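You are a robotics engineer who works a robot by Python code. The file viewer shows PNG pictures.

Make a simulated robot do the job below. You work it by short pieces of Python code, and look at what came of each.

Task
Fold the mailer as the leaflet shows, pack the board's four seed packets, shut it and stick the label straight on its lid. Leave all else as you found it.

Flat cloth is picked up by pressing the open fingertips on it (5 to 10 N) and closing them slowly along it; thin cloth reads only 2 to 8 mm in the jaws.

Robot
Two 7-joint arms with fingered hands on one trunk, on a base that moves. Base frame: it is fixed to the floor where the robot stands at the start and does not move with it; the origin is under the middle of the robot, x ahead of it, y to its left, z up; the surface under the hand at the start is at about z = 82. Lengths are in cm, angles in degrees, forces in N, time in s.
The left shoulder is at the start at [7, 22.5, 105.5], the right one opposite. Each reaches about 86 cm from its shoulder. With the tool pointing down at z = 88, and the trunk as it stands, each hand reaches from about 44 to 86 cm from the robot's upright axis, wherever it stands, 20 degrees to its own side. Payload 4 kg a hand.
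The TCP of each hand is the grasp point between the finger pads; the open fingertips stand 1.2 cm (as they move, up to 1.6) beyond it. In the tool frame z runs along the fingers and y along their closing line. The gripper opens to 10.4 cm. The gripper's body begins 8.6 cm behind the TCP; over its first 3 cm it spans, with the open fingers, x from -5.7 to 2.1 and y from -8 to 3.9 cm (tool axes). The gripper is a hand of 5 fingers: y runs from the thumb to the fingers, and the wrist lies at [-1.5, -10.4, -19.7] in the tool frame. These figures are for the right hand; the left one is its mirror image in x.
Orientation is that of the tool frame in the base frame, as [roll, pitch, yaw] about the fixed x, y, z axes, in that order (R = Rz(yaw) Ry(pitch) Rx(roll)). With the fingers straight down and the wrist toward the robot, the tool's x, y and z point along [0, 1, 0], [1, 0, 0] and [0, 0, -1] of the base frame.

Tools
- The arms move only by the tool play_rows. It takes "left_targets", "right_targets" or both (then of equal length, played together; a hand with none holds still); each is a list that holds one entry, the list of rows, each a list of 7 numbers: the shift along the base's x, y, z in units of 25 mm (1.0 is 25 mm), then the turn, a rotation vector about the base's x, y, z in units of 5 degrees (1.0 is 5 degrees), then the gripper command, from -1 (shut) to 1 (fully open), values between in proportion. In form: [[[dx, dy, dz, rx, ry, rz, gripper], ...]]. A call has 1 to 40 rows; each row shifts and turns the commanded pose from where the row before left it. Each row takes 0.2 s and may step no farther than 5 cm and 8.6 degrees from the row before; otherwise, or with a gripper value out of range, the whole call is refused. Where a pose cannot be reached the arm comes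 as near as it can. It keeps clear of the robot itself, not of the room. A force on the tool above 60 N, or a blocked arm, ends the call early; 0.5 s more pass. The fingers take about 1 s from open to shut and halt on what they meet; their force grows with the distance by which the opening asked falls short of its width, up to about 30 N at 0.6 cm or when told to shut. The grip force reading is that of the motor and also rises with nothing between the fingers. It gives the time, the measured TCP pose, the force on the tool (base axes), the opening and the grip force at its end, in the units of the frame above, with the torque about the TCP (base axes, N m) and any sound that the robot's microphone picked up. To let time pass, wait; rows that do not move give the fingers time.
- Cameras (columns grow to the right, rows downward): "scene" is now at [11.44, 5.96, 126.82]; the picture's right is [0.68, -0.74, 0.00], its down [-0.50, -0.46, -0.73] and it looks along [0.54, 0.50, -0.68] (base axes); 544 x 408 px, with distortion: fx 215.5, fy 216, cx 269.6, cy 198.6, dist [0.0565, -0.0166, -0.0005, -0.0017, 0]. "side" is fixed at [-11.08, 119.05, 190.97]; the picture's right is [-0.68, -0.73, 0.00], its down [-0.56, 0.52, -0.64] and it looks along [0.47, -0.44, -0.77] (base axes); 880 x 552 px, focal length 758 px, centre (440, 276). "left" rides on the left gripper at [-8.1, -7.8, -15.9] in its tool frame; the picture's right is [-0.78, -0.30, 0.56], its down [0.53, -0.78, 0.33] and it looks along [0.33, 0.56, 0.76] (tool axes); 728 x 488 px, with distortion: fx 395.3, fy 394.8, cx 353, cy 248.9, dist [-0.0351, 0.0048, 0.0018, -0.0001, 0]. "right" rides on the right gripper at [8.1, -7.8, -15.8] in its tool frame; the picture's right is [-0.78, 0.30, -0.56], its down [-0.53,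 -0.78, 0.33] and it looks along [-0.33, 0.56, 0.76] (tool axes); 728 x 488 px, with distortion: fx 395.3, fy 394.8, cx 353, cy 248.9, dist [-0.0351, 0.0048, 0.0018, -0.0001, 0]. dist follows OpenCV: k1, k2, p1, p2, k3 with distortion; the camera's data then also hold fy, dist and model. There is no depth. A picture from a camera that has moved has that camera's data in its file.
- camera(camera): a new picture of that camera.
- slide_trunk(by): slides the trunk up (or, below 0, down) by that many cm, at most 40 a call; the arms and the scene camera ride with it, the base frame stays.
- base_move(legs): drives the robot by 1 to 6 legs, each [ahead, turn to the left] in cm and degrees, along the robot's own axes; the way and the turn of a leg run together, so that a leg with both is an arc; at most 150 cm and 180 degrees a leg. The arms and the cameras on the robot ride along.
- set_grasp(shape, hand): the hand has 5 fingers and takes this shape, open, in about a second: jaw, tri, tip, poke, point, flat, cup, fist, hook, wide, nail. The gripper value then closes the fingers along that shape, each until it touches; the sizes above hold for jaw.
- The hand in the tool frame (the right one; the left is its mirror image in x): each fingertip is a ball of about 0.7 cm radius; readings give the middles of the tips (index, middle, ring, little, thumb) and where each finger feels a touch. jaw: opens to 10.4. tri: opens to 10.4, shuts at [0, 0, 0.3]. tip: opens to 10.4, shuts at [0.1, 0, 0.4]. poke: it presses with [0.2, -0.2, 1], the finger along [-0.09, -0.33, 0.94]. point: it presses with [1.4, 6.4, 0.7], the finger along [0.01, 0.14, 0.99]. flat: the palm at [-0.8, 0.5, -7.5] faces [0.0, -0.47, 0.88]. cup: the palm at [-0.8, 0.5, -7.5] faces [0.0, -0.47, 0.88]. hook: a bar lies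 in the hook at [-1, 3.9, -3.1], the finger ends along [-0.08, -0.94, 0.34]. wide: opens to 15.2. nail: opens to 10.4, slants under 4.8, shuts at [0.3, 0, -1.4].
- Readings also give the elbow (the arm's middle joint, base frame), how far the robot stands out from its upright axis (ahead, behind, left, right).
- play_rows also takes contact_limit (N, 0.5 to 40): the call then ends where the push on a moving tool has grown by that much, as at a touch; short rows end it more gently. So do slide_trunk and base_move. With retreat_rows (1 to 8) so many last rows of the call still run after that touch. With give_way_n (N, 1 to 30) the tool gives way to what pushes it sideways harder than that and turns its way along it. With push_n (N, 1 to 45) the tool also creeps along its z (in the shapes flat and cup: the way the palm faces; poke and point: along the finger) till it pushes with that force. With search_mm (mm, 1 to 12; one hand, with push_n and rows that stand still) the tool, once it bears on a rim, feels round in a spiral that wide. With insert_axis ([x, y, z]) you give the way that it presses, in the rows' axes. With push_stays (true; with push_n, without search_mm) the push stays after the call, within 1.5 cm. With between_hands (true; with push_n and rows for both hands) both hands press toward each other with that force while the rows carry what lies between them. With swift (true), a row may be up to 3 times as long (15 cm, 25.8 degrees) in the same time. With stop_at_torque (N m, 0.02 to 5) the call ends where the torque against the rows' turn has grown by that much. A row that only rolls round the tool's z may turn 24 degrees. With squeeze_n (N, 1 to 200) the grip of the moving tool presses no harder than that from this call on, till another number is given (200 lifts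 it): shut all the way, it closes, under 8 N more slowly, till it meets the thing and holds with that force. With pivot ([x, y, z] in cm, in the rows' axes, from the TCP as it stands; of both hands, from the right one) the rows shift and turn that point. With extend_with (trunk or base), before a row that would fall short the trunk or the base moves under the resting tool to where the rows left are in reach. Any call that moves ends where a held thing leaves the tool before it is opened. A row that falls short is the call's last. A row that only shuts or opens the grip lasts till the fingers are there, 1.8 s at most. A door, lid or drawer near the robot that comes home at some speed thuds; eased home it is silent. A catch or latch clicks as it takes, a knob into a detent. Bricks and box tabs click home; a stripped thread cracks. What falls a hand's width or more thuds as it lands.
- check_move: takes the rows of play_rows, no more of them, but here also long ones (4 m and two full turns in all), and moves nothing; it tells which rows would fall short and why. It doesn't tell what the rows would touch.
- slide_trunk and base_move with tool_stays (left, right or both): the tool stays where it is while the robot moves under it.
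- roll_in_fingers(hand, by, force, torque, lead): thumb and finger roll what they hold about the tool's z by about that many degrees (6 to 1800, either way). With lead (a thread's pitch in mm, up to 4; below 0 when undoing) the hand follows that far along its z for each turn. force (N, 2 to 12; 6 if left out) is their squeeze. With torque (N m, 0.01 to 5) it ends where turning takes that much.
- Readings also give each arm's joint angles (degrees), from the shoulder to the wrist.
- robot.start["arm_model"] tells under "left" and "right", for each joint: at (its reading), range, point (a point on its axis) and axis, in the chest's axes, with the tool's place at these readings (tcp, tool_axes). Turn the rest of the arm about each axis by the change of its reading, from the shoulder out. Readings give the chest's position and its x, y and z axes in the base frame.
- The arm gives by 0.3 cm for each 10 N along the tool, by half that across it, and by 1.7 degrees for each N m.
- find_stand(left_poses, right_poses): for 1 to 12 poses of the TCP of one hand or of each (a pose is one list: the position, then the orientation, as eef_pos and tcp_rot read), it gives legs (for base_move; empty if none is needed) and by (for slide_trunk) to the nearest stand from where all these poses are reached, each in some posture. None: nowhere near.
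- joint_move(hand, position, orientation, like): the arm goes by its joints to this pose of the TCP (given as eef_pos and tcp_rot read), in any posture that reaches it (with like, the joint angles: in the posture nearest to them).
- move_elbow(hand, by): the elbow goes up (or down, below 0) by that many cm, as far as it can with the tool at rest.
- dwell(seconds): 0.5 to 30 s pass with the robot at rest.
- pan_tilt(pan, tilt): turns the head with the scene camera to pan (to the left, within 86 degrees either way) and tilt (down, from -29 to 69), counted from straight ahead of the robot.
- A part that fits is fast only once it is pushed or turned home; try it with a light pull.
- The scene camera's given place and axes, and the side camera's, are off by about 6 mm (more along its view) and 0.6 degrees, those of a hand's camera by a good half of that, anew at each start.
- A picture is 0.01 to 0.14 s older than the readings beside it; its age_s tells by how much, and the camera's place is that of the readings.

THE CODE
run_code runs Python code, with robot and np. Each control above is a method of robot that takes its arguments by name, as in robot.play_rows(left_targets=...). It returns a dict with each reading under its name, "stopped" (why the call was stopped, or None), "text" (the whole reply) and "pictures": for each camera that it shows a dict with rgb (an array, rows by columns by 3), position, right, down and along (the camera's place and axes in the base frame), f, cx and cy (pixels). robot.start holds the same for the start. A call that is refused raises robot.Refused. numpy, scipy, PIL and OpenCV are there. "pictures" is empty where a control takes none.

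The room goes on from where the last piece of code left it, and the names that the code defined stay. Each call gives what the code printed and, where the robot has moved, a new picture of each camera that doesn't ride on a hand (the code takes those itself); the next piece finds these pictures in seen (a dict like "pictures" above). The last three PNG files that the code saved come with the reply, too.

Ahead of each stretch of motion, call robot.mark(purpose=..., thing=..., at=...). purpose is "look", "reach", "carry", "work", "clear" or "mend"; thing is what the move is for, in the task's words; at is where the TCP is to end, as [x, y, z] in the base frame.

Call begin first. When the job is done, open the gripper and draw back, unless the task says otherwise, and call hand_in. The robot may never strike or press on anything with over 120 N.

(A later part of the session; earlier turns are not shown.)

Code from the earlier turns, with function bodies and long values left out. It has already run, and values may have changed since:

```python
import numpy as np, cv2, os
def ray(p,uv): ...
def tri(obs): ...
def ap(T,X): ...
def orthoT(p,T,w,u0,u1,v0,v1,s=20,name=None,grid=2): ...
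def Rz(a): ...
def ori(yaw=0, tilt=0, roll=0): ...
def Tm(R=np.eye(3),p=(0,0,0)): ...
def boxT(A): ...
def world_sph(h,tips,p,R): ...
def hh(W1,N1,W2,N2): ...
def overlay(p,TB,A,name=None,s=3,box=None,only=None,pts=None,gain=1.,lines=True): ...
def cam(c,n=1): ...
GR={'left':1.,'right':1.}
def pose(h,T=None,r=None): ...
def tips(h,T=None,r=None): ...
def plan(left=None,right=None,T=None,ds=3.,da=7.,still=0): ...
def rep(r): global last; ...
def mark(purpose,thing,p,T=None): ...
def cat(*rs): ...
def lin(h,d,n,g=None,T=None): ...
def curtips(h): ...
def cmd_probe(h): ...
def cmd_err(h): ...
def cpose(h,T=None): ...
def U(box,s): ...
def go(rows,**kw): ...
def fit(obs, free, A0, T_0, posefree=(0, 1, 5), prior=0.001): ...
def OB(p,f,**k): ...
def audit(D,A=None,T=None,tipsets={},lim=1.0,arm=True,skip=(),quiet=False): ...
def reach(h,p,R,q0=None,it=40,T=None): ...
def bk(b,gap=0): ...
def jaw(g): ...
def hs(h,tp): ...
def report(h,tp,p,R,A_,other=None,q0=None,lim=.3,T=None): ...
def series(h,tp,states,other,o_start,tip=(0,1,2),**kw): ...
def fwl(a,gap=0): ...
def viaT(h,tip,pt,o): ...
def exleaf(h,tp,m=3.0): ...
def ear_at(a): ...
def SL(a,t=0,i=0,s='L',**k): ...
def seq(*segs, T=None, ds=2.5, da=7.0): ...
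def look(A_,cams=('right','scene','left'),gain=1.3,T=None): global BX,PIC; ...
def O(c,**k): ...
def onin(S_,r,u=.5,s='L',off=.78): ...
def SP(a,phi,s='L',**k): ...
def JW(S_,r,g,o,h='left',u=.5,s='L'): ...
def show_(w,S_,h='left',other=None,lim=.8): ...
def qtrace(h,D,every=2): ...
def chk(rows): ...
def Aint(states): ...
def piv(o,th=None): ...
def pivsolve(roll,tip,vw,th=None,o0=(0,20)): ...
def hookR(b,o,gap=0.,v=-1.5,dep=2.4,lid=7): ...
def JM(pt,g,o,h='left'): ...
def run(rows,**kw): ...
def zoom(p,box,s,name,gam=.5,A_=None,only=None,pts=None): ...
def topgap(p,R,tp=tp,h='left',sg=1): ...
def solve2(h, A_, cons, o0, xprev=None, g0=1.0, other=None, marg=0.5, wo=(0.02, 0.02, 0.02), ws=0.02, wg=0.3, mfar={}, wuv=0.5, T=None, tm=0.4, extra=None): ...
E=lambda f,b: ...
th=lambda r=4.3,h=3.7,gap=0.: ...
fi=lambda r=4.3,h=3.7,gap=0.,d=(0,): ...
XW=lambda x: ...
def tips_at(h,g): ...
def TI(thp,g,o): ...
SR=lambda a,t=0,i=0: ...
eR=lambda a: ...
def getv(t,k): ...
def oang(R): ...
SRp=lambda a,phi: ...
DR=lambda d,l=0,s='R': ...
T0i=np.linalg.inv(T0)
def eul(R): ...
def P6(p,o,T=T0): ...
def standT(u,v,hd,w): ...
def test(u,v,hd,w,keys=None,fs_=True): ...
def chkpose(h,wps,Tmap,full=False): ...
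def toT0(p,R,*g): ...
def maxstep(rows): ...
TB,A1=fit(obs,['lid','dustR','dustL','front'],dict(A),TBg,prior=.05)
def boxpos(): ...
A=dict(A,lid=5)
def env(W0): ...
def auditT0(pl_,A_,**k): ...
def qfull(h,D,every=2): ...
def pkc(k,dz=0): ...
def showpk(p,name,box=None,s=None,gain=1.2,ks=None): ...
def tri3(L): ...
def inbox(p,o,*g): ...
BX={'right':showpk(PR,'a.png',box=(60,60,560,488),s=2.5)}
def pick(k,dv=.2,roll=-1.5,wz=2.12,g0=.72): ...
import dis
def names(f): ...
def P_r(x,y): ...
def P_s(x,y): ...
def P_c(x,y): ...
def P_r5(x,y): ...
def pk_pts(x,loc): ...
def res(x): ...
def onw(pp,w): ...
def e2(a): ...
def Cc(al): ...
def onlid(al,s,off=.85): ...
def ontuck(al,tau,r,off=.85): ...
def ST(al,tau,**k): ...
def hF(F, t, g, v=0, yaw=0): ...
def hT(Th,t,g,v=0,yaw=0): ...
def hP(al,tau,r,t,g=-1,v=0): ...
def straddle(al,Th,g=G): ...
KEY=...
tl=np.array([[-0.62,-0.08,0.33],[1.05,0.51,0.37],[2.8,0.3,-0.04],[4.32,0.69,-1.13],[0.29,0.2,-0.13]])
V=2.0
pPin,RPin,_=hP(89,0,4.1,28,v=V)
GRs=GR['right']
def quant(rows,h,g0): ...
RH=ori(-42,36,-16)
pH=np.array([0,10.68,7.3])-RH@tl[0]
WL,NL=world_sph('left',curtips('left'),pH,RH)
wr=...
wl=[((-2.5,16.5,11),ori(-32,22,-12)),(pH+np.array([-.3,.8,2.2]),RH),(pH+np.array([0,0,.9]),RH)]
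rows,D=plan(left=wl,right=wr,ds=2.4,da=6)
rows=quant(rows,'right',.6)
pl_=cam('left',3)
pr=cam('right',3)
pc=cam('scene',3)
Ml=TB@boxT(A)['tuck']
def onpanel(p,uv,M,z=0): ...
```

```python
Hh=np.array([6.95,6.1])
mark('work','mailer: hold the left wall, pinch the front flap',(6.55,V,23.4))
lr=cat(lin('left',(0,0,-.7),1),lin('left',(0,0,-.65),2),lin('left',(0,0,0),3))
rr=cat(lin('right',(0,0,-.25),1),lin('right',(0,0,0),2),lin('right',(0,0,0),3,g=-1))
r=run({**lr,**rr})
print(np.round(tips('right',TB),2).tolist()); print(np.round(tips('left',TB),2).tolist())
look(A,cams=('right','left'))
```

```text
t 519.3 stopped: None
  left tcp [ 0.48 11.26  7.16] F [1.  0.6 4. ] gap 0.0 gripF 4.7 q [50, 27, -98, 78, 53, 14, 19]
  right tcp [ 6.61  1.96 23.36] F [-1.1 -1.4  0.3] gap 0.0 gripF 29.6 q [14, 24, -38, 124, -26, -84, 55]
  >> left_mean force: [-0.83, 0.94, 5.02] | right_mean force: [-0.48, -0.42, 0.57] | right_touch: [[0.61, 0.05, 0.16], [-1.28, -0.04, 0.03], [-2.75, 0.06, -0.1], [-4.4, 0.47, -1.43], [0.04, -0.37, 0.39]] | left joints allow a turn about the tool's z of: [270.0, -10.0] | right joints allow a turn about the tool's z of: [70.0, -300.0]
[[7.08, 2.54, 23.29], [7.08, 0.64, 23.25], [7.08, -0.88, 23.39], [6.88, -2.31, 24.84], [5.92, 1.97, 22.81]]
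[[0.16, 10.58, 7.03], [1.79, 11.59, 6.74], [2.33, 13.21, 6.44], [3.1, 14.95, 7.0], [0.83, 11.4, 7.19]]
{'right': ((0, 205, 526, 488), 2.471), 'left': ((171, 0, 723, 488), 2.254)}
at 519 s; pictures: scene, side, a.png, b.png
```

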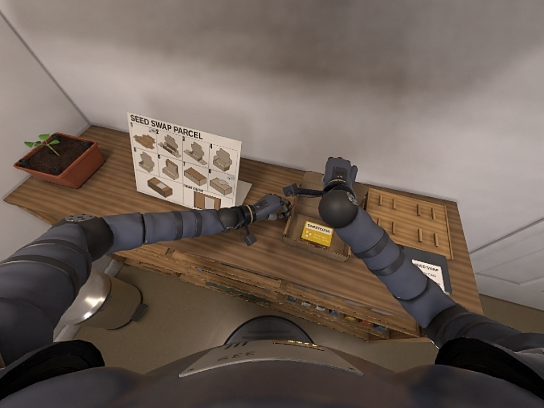

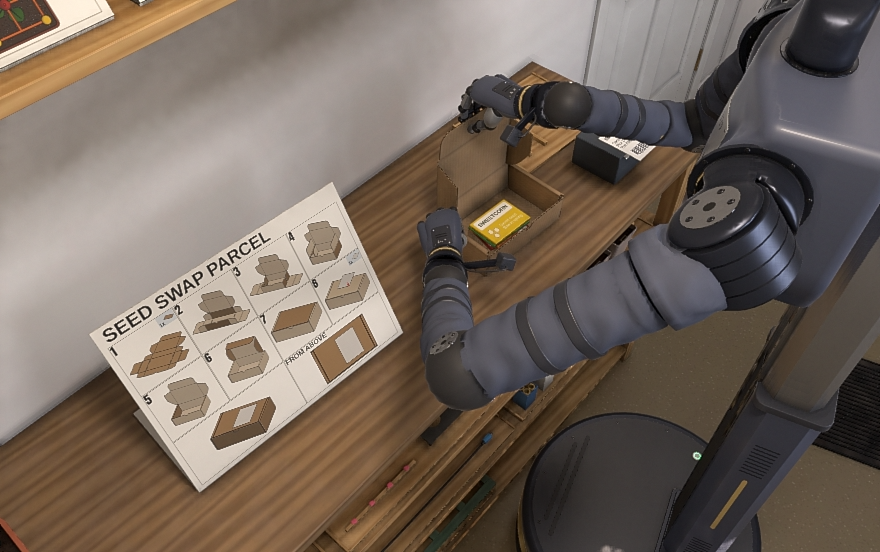

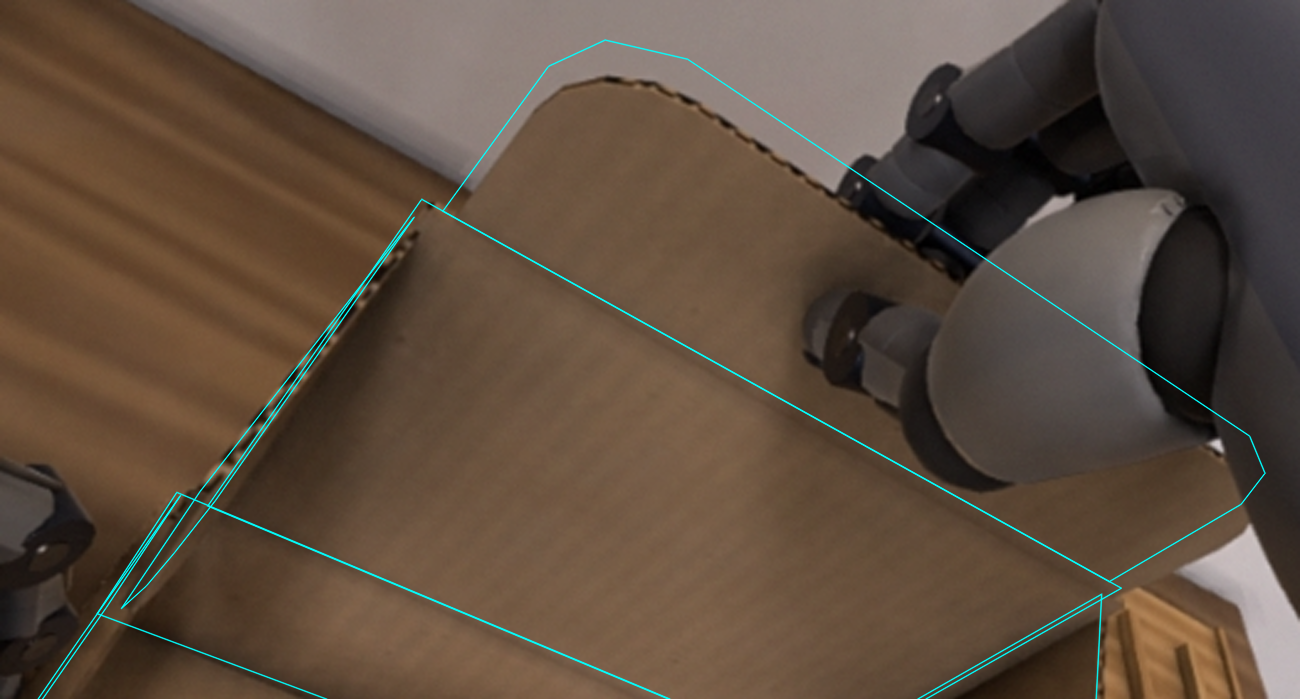

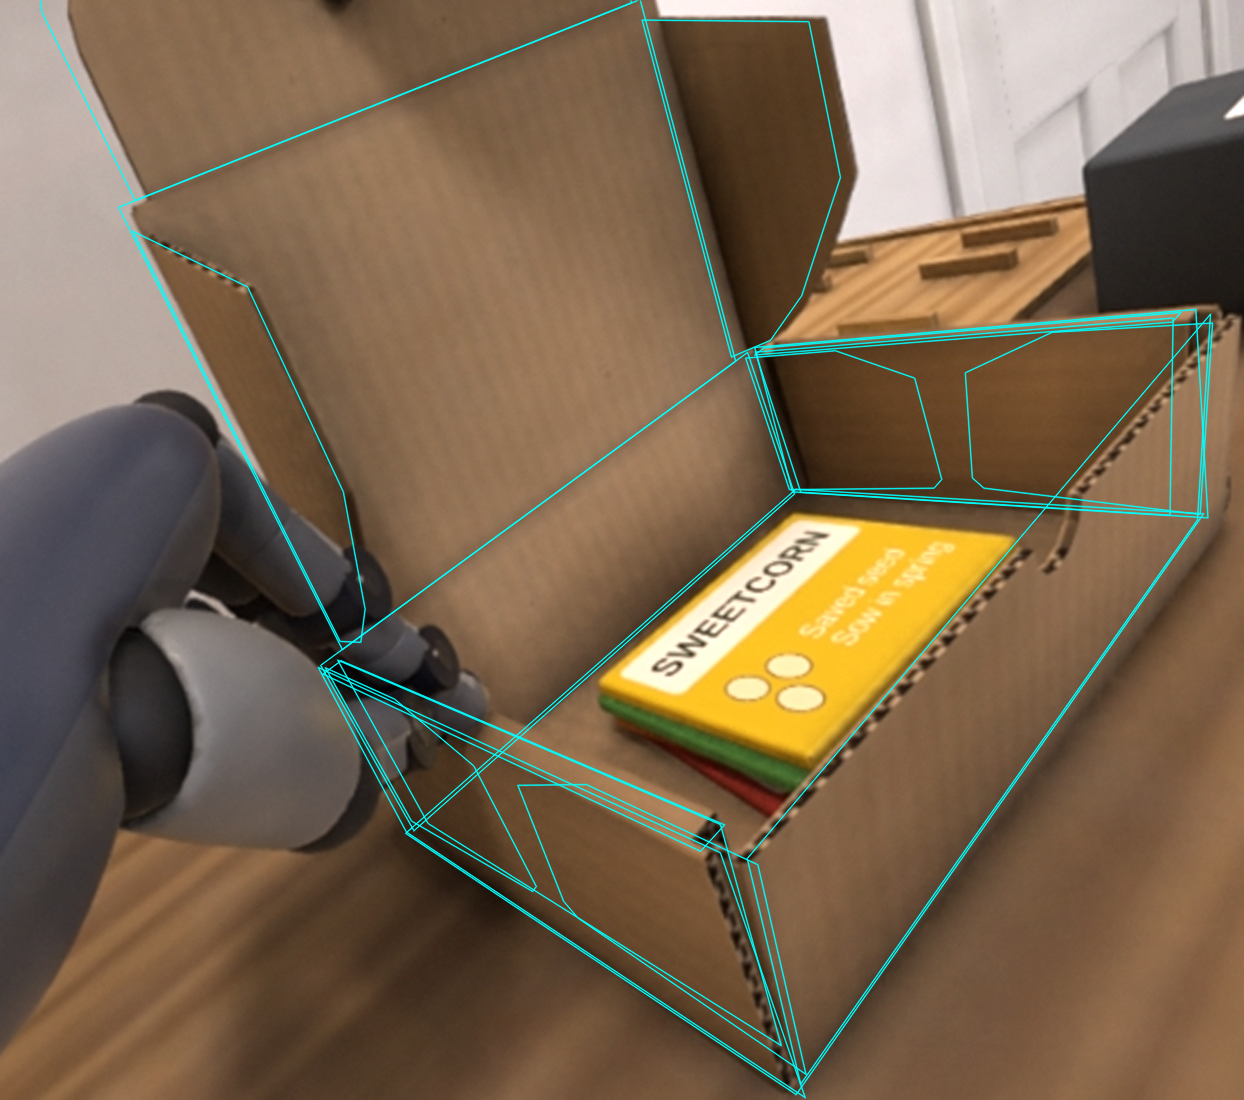

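```python
print([l for l in last['text'].split('\n') if l.startswith('left')])
r=run(cat(lin('left',(0,0,-.45),1),lin('left',(0,0,0),3)))
print(np.round(tips('left',TB),2).tolist())
look(A,cams=('left',))
```

```text
['left_eef_pos: [56.84, 51.38, 89.29]', 'left_tcp_rot: [144.1, 15.9, 52.1]', 'left_ft_force: [1.0, 0.7, 4.0]', 'left_mean force: [-0.83, 0.94, 5.02]', 'left_torque: [0.01, -0.02, 0.01]', 'left_finger_gap: 0.0', 'left_grip_force: 4.7', 'left_shape: jaw', 'left_fingertips: [[-0.66, -0.02, 0.39], [1.19, 0.55, 0.52], [2.78, 0.09, 0.01], [4.36, 0.22, -1.17], [0.31, 0.21, 0.0]]', 'left_joint angles: [49.8, 26.8, -98.2, 78.2, 53.3, 14.0, 19.0]', 'left_elbow: [23.25, 83.5, 115.09]', "left joints allow a turn about the tool's z of: [270.0, -10.0]"]
t 520.2 stopped: None
  left tcp [ 0.47 11.21  7.09] F [-0.3  1.3  9.4] gap 0.0 gripF 4.7 q [50, 26, -99, 78, 53, 15, 19]
  right tcp [ 6.41  1.96 23.33] F [-1.9 -1.9 -0.6] gap 0.0 gripF 30.3 q [14, 24, -38, 124, -26, -84, 55]
  >> left_mean force: [-0.31, 2.11, 9.44] | right_mean force: [-0.53, -1.19, 0.25] | right_touch: [[0.65, 0.15, 0.17], [-1.26, 0.05, 0.12], [-2.79, 0.01, -0.1], [-4.35, 0.34, -1.44], [-0.03, -0.42, 0.37]] | left joints allow a turn about the tool's z of: [270.0, -10.0]
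[[0.14, 10.53, 6.96], [1.78, 11.54, 6.67], [2.33, 13.15, 6.37], [3.1, 14.89, 6.92], [0.82, 11.35, 7.12]]
{'left': ((176, 0, 727, 488), 2.254)}
at 520 s; pictures: scene, side, a.png
```

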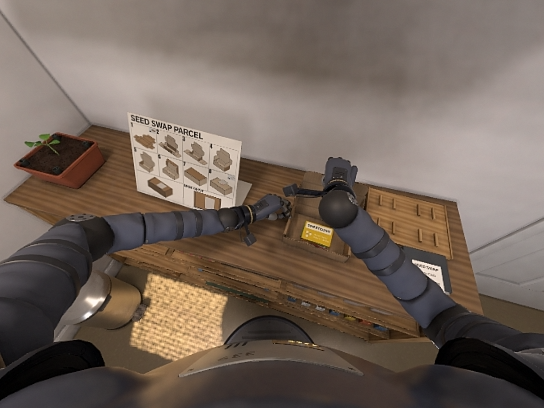

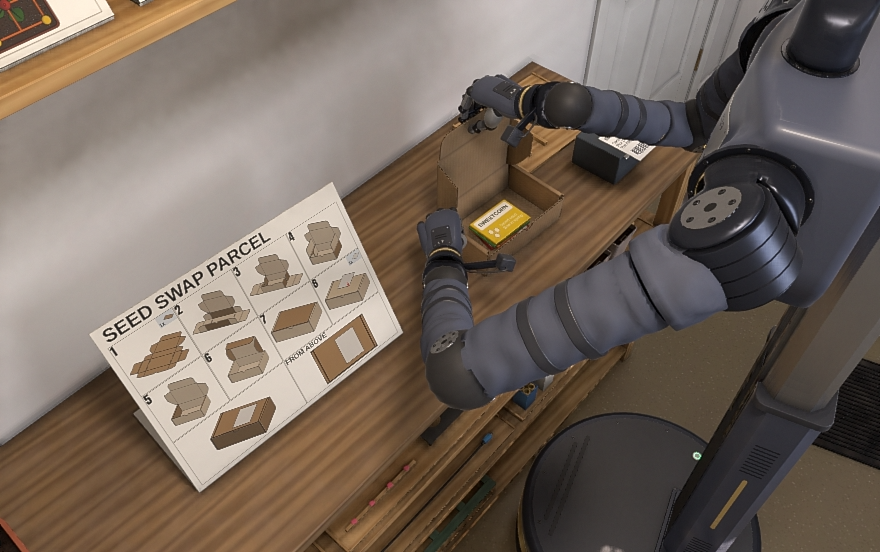

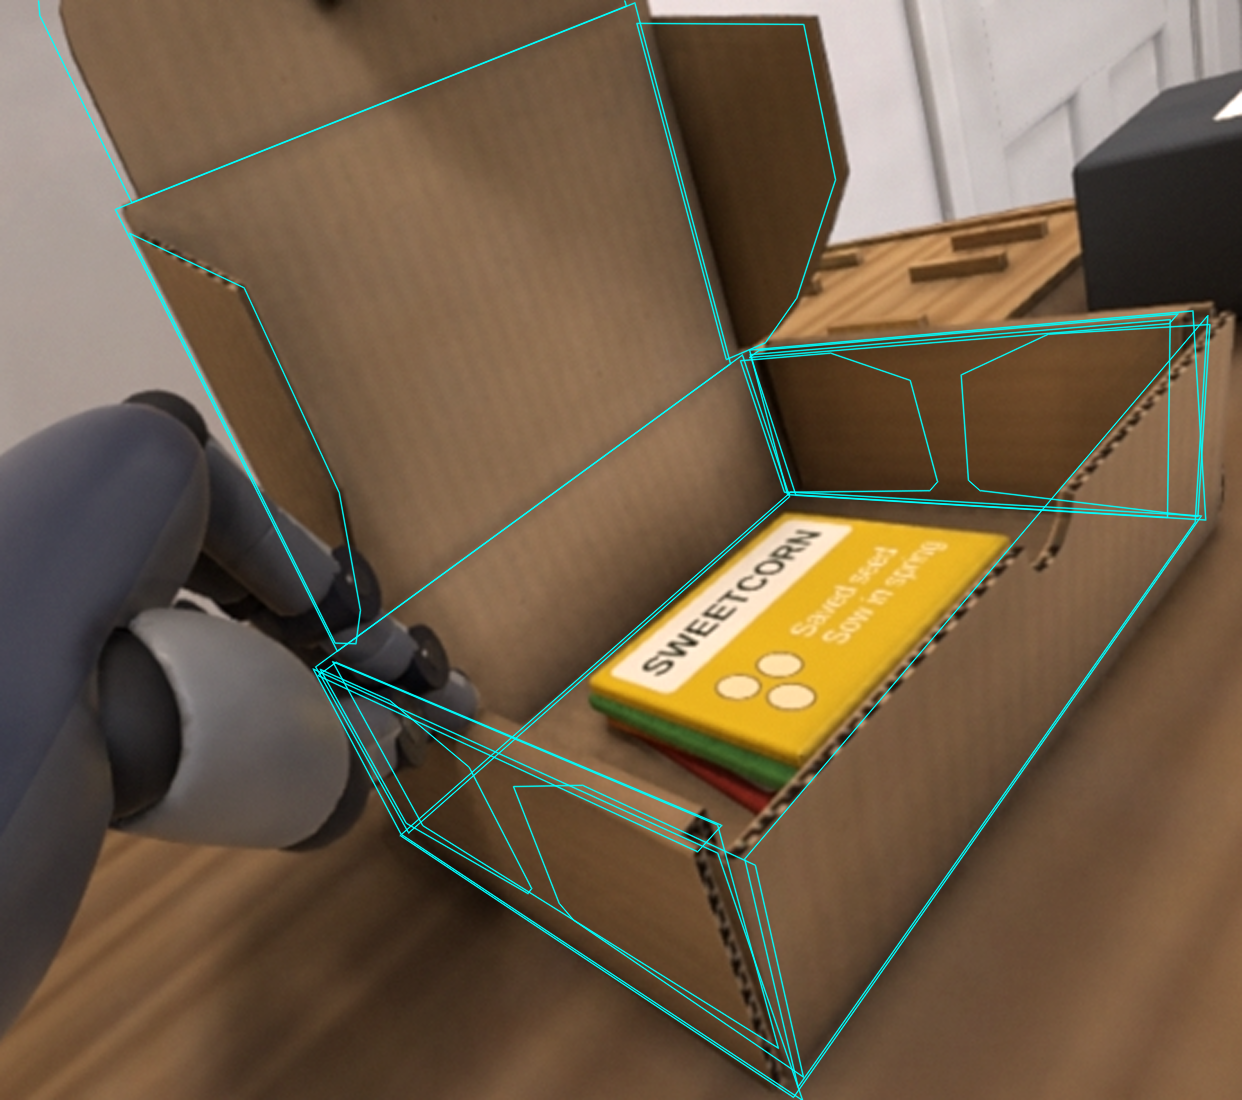

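```python
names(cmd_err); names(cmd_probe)
look(A,cams=('left','right','scene'))
print(np.round(cpose('left')[0],2), np.round(cpose('right')[0],2))
```

```text
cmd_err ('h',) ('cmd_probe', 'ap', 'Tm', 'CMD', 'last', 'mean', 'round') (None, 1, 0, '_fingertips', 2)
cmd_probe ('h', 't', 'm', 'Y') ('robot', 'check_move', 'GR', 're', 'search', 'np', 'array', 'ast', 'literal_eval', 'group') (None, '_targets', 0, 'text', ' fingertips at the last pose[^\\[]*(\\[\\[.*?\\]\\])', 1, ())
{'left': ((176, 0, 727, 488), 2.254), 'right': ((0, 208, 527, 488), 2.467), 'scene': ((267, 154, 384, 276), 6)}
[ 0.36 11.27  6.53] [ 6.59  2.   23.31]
at 520 s; pictures: a.png, b.png, c.png
```

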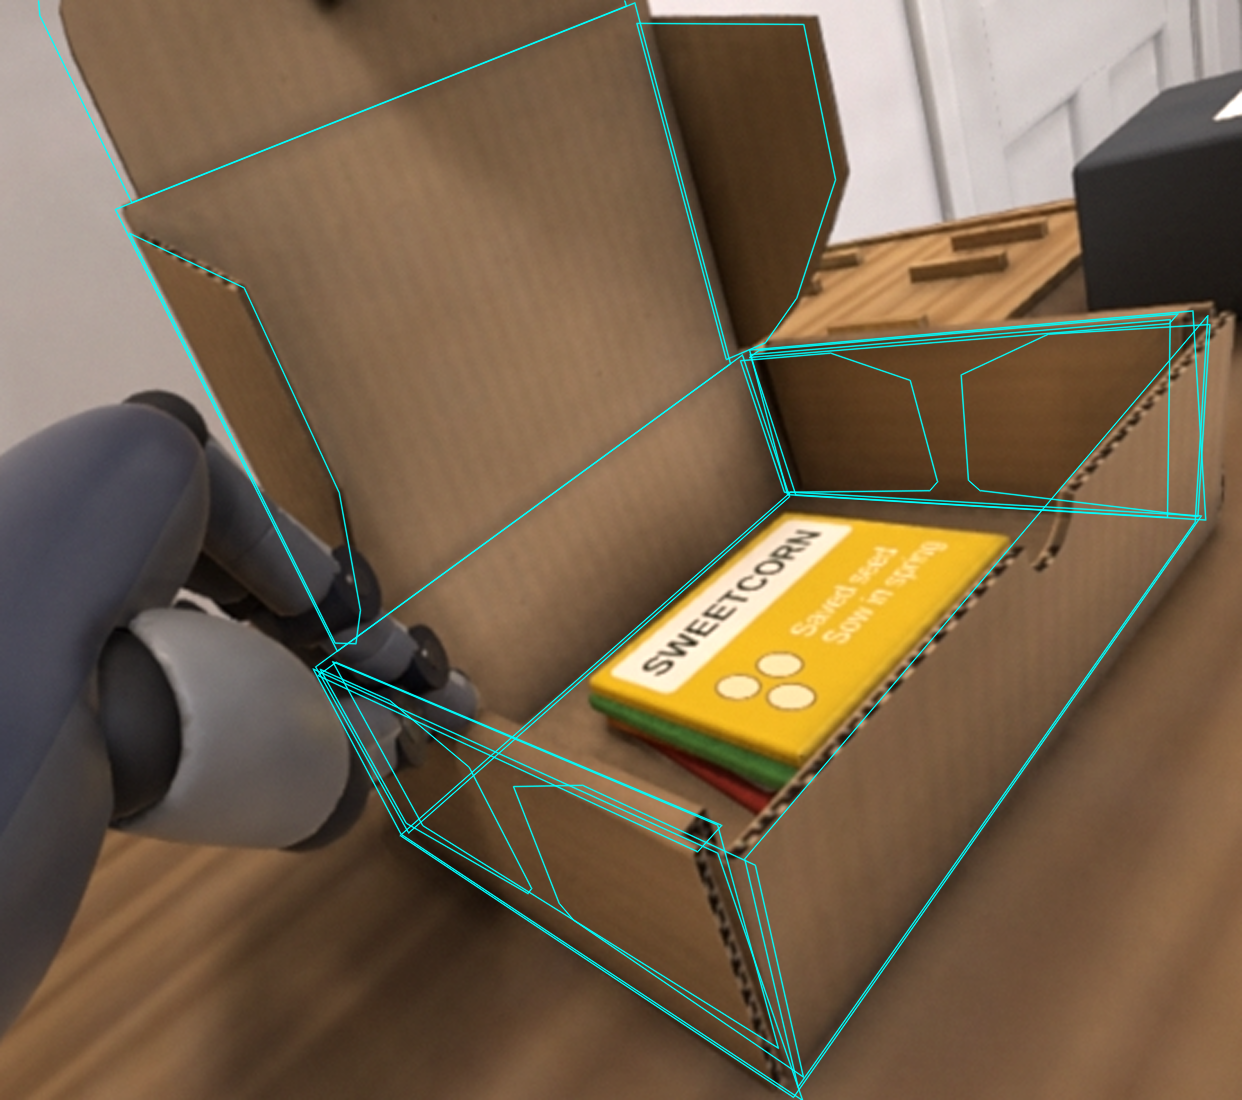

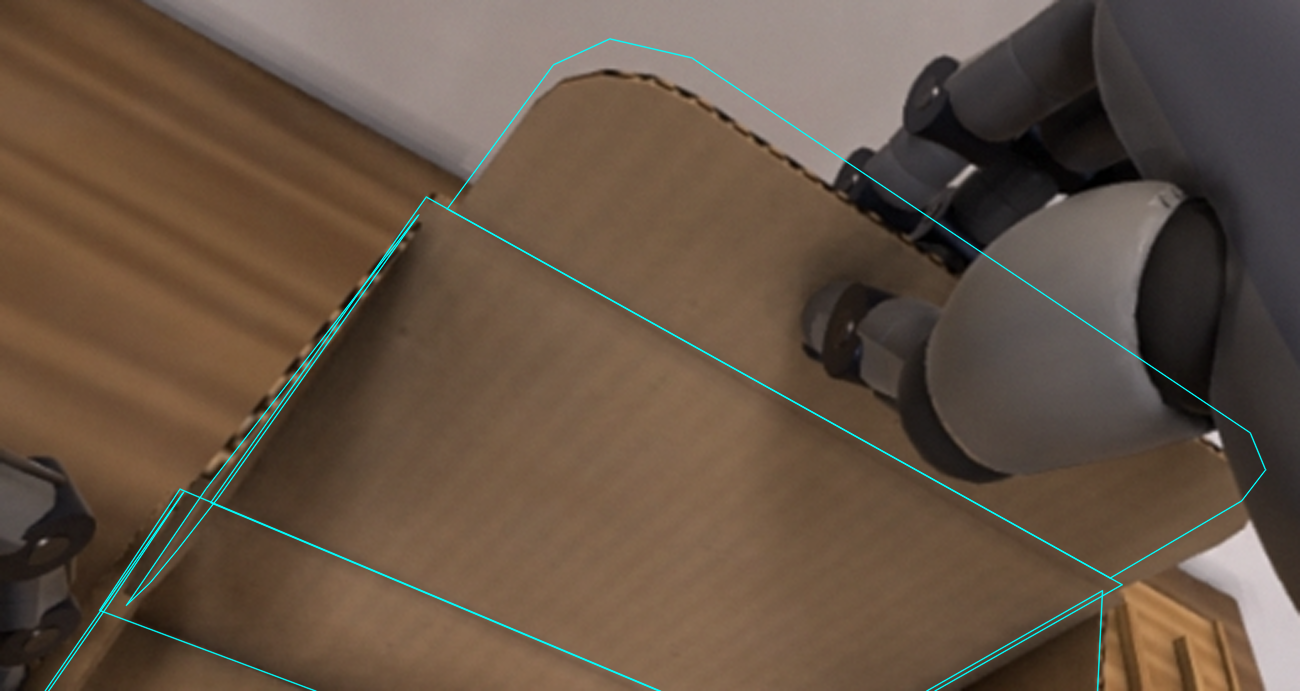

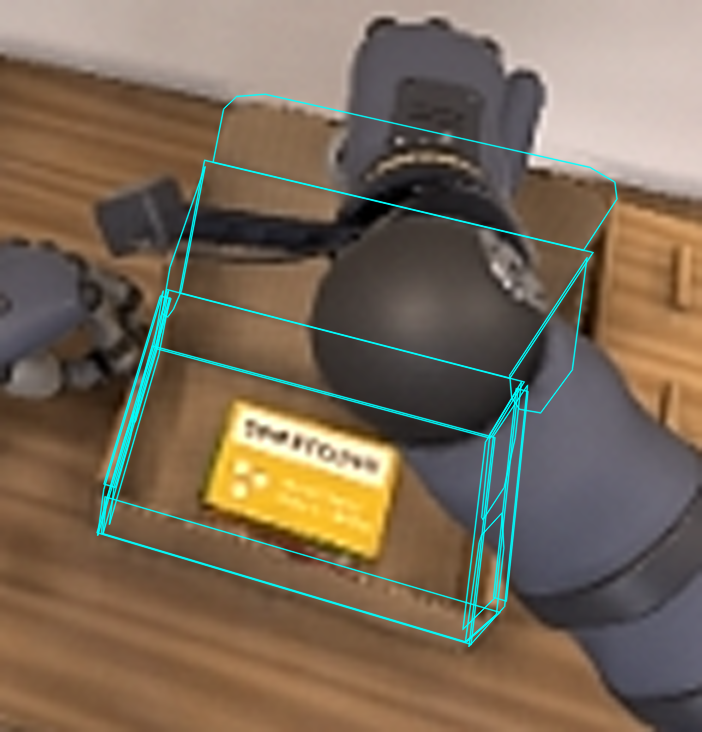

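```python
print('cmd err',cmd_err('left'),cmd_err('right'))
OB.clear() if hasattr(OB,'clear') else None
def ob(c,**k):
    (x0,y0,_,_),s=BX[c]
    return [(PIC[c],n,(x0+(x+.5)/s-.5,y0+(y+.5)/s-.5)) for n,(x,y) in k.items()]
print(type(OB)); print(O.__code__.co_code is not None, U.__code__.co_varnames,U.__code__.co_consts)
dis.dis(fit.__code__.co_consts[3])
```

```text
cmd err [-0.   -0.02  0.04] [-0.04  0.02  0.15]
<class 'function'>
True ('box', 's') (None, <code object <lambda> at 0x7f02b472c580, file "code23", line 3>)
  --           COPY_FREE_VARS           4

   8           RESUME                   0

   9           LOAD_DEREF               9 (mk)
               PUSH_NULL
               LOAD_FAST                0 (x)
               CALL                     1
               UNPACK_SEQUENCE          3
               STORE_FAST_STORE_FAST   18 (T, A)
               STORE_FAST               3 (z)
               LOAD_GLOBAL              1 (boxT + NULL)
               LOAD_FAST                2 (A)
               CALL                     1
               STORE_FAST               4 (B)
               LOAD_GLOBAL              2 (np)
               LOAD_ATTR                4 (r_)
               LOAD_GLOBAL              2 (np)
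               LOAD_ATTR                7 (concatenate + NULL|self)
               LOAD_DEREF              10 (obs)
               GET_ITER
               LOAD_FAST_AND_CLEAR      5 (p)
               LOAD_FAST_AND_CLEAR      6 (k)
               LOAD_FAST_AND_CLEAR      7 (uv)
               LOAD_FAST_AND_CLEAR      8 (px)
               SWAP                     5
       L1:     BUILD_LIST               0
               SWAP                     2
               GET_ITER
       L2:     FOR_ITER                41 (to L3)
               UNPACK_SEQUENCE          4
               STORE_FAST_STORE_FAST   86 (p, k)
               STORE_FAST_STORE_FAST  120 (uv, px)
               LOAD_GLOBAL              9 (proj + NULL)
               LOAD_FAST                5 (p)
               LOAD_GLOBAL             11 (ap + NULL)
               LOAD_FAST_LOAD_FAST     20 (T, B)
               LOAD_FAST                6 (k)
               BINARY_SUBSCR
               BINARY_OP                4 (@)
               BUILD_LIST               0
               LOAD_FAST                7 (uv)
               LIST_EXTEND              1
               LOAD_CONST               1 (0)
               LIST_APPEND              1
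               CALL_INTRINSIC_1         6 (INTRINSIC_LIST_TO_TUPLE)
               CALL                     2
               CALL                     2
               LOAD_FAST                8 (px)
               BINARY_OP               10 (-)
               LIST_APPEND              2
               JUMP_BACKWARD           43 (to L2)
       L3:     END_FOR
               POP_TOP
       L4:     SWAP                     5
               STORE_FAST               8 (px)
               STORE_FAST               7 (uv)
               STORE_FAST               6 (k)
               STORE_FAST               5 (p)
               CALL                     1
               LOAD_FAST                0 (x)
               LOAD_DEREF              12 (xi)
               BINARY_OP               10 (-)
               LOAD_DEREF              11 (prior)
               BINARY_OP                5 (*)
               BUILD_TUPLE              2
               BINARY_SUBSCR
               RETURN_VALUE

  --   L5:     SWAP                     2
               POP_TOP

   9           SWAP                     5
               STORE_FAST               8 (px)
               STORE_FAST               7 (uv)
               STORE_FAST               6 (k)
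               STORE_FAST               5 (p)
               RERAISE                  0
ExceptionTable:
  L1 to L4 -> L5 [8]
at 520 s; pictures: scene, side
```

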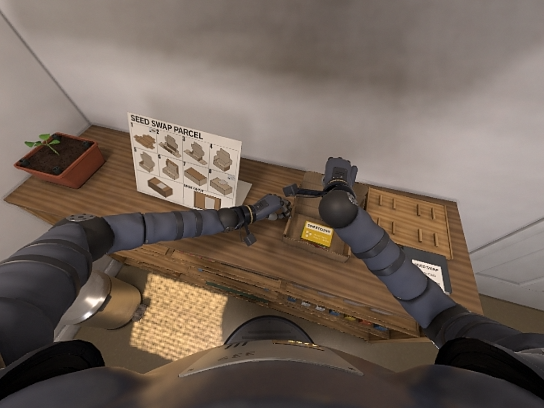

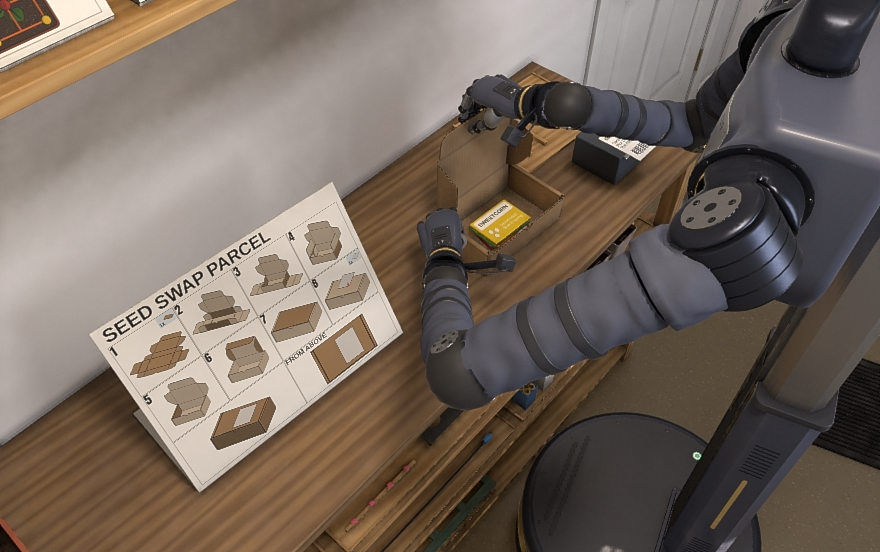

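```python
obs=O('left',fwL=(735,852),fwR=(1230,316),lidL=(127,206),dustL=(240,287),dustR=(817,17),dustR2=(848,173),notchL=(1020,549),notchR=(1068,492))+O('right',lidL=(432,199))
o=fit(obs,['lid','dustL','dustR','front'],A,TB)
print(type(o),len(o))
```

```text
pose [-0.72 -0.14  0.    0.    0.   -1.63] {'lid': 2.3, 'dustL': 83.7, 'dustR': 90.0, 'front': 90.3} res [2.3 1.1 1.5 0.6 1.2 1.5 0.3 1.6 4.6]
<class 'tuple'> 2
at 520 s; pictures: none, as the robot has not moved
```

```python
obs2=obs+O('right',lidR=(1128,590))
o=fit(obs2,['lid','dustL','dustR'],A,TB,posefree=(0,1,2,5))
o=fit(obs2,['lid','dustL','dustR'],A,TB)
TBn,An=o
for c,n in (('left','a.png'),('right','b.png'),('scene','c.png')): overlay(PIC[c],TBn,An,n,s=3,gain=1.3)
print(np.round(T0i@TBn,3)); print(np.round(pose('right',TBn)[0],2),np.round(tips('left',TBn),2).tolist())
```

```text
pose [-0.21 -0.02  0.15  0.    0.   -1.36] {'lid': 4.4, 'dustL': 85.5, 'dustR': 83.7} res [2.9 1.5 3.7 1.6 1.3 1.  1.1 0.3 2.8 2.8]
pose [-0.13 -0.21  0.    0.    0.   -1.56] {'lid': 3.5, 'dustL': 84.5, 'dustR': 82.6} res [1.7 1.5 2.3 2.9 2.4 0.9 0.4 1.2 8.  1.6]
[[ 0.998  0.055  0.     4.227]
 [-0.055  0.998  0.    -2.476]
 [ 0.     0.     1.     0.   ]
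 [ 0.     0.     0.     1.   ]]
[ 6.47  2.34 23.33] [[-0.02, 10.74, 6.96], [1.59, 11.79, 6.67], [2.09, 13.42, 6.37], [2.81, 15.18, 6.92], [0.63, 11.57, 7.12]]
at 520 s; pictures: a.png, b.png, c.png
```

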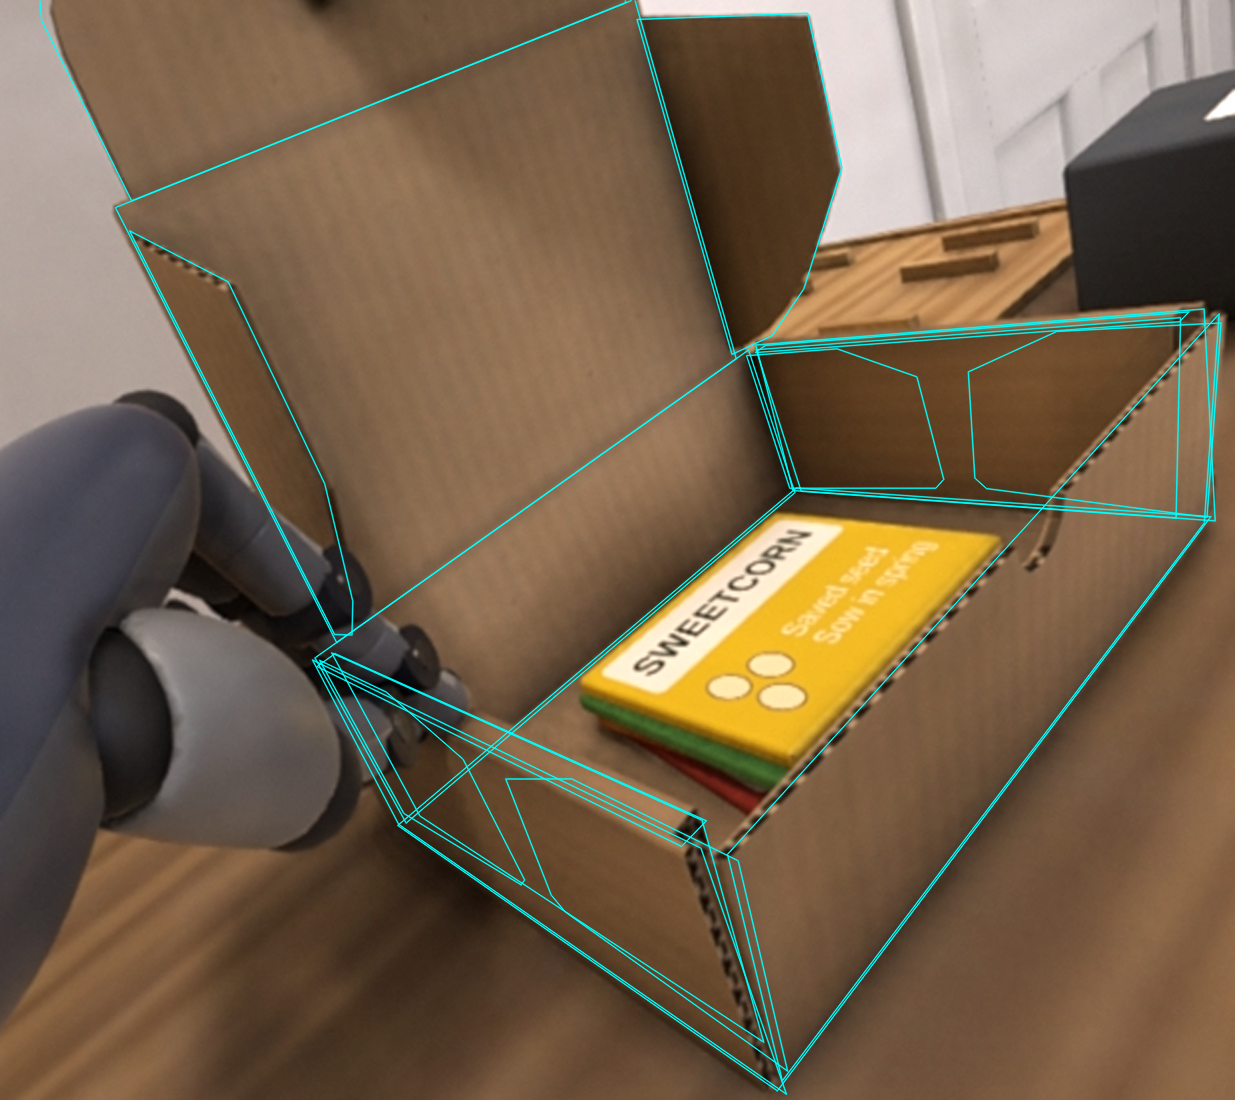

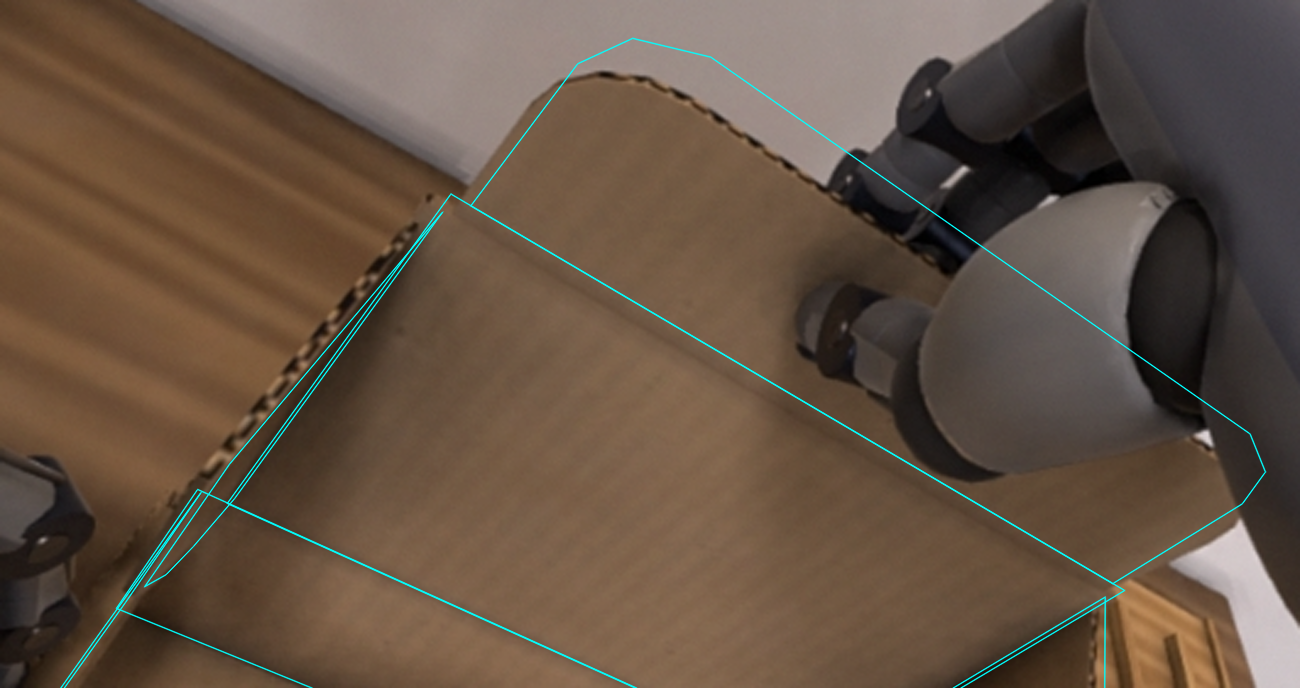

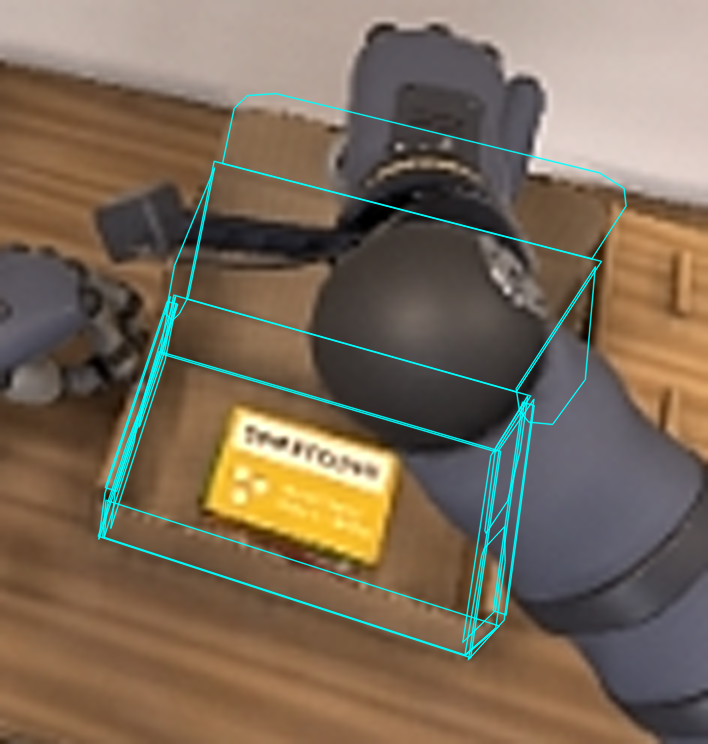

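```python
TB=TB@Tm(Rz(-1.45),np.array([-.2,0,0]))
p,R=cpose('right'); print(np.round(p,2),oang(R))
Hh=np.array([6.93,6.05]); print(Cc(89), p+R@np.array([0,0,.33]))
V=float(p[1]); P=(p+R@np.array([0,0,.33]))[[0,2]]; rP=np.linalg.norm(P-Cc(89)); print(rP)
def foldway(taus): return [hP(89,t,rP,28+t*42/97,v=V)[:2] for t in taus]
mark('work','mailer: fold the front flap of the lid',foldway([97])[0][0])
rows,D=plan(right=foldway([10,20,30,40,50]),ds=5,da=8)
n=len(rows['right_targets'][0])
lrows=cat(lin('left',(0,0,-.7),1),lin('left',(0,0,0),n+2))
rows=cat(lin('right',(0,0,0),1),rows,lin('right',(0,0,0),2))
r=go({**rows,**lrows})
print(np.round(tips('right',TB),2).tolist()); print(np.round(tips('left',TB),2).tolist())
look(ST(89,50))
```

```text
[ 6.73  2.17 23.31] [ 1. 28.  0.]
[ 6.70364229 19.01802461] [ 6.88873347  2.17501292 23.02065748]
4.0069101153775835
t 521.7 stopped: None
  left tcp [ 0.32 11.22  7.  ] F [-0.8  3.1 17.1] gap 0.0 gripF 5.4 q [50, 26, -99, 77, 53, 16, 20]
  right tcp [ 2.74  2.08 22.51] F [-2.9 -2.6  9.6] gap 0.0 gripF 30.3 q [4, 26, -49, 121, -62, -75, 76]
  >> left_mean force: [-0.39, 3.07, 16.62] | right_mean force: [-2.99, -3.81, 10.05] | right_touch: [[0.65, 0.06, 0.23], [-1.12, 0.05, 0.16], [-2.72, 0.15, -0.12], [-4.45, 0.45, -1.29], [0.04, -0.23, 0.34]] | left joints allow a turn about the tool's z of: [270.0, -10.0] | right joints allow a turn about the tool's z of: [70.0, -320.0]
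[[3.31, 2.65, 22.68], [3.3, 0.97, 22.68], [3.1, -0.57, 22.97], [2.43, -2.33, 24.0], [2.38, 2.1, 21.8]]
[[0.04, 10.47, 6.92], [1.76, 11.52, 6.68], [2.13, 13.21, 6.29], [2.84, 14.96, 6.84], [0.65, 11.24, 7.19]]
{'right': ((0, 229, 515, 488), 2.524), 'scene': ((267, 165, 381, 277), 6), 'left': ((211, 0, 728, 488), 2.254)}
at 522 s; pictures: scene, side, a.png, b.png, c.png
```

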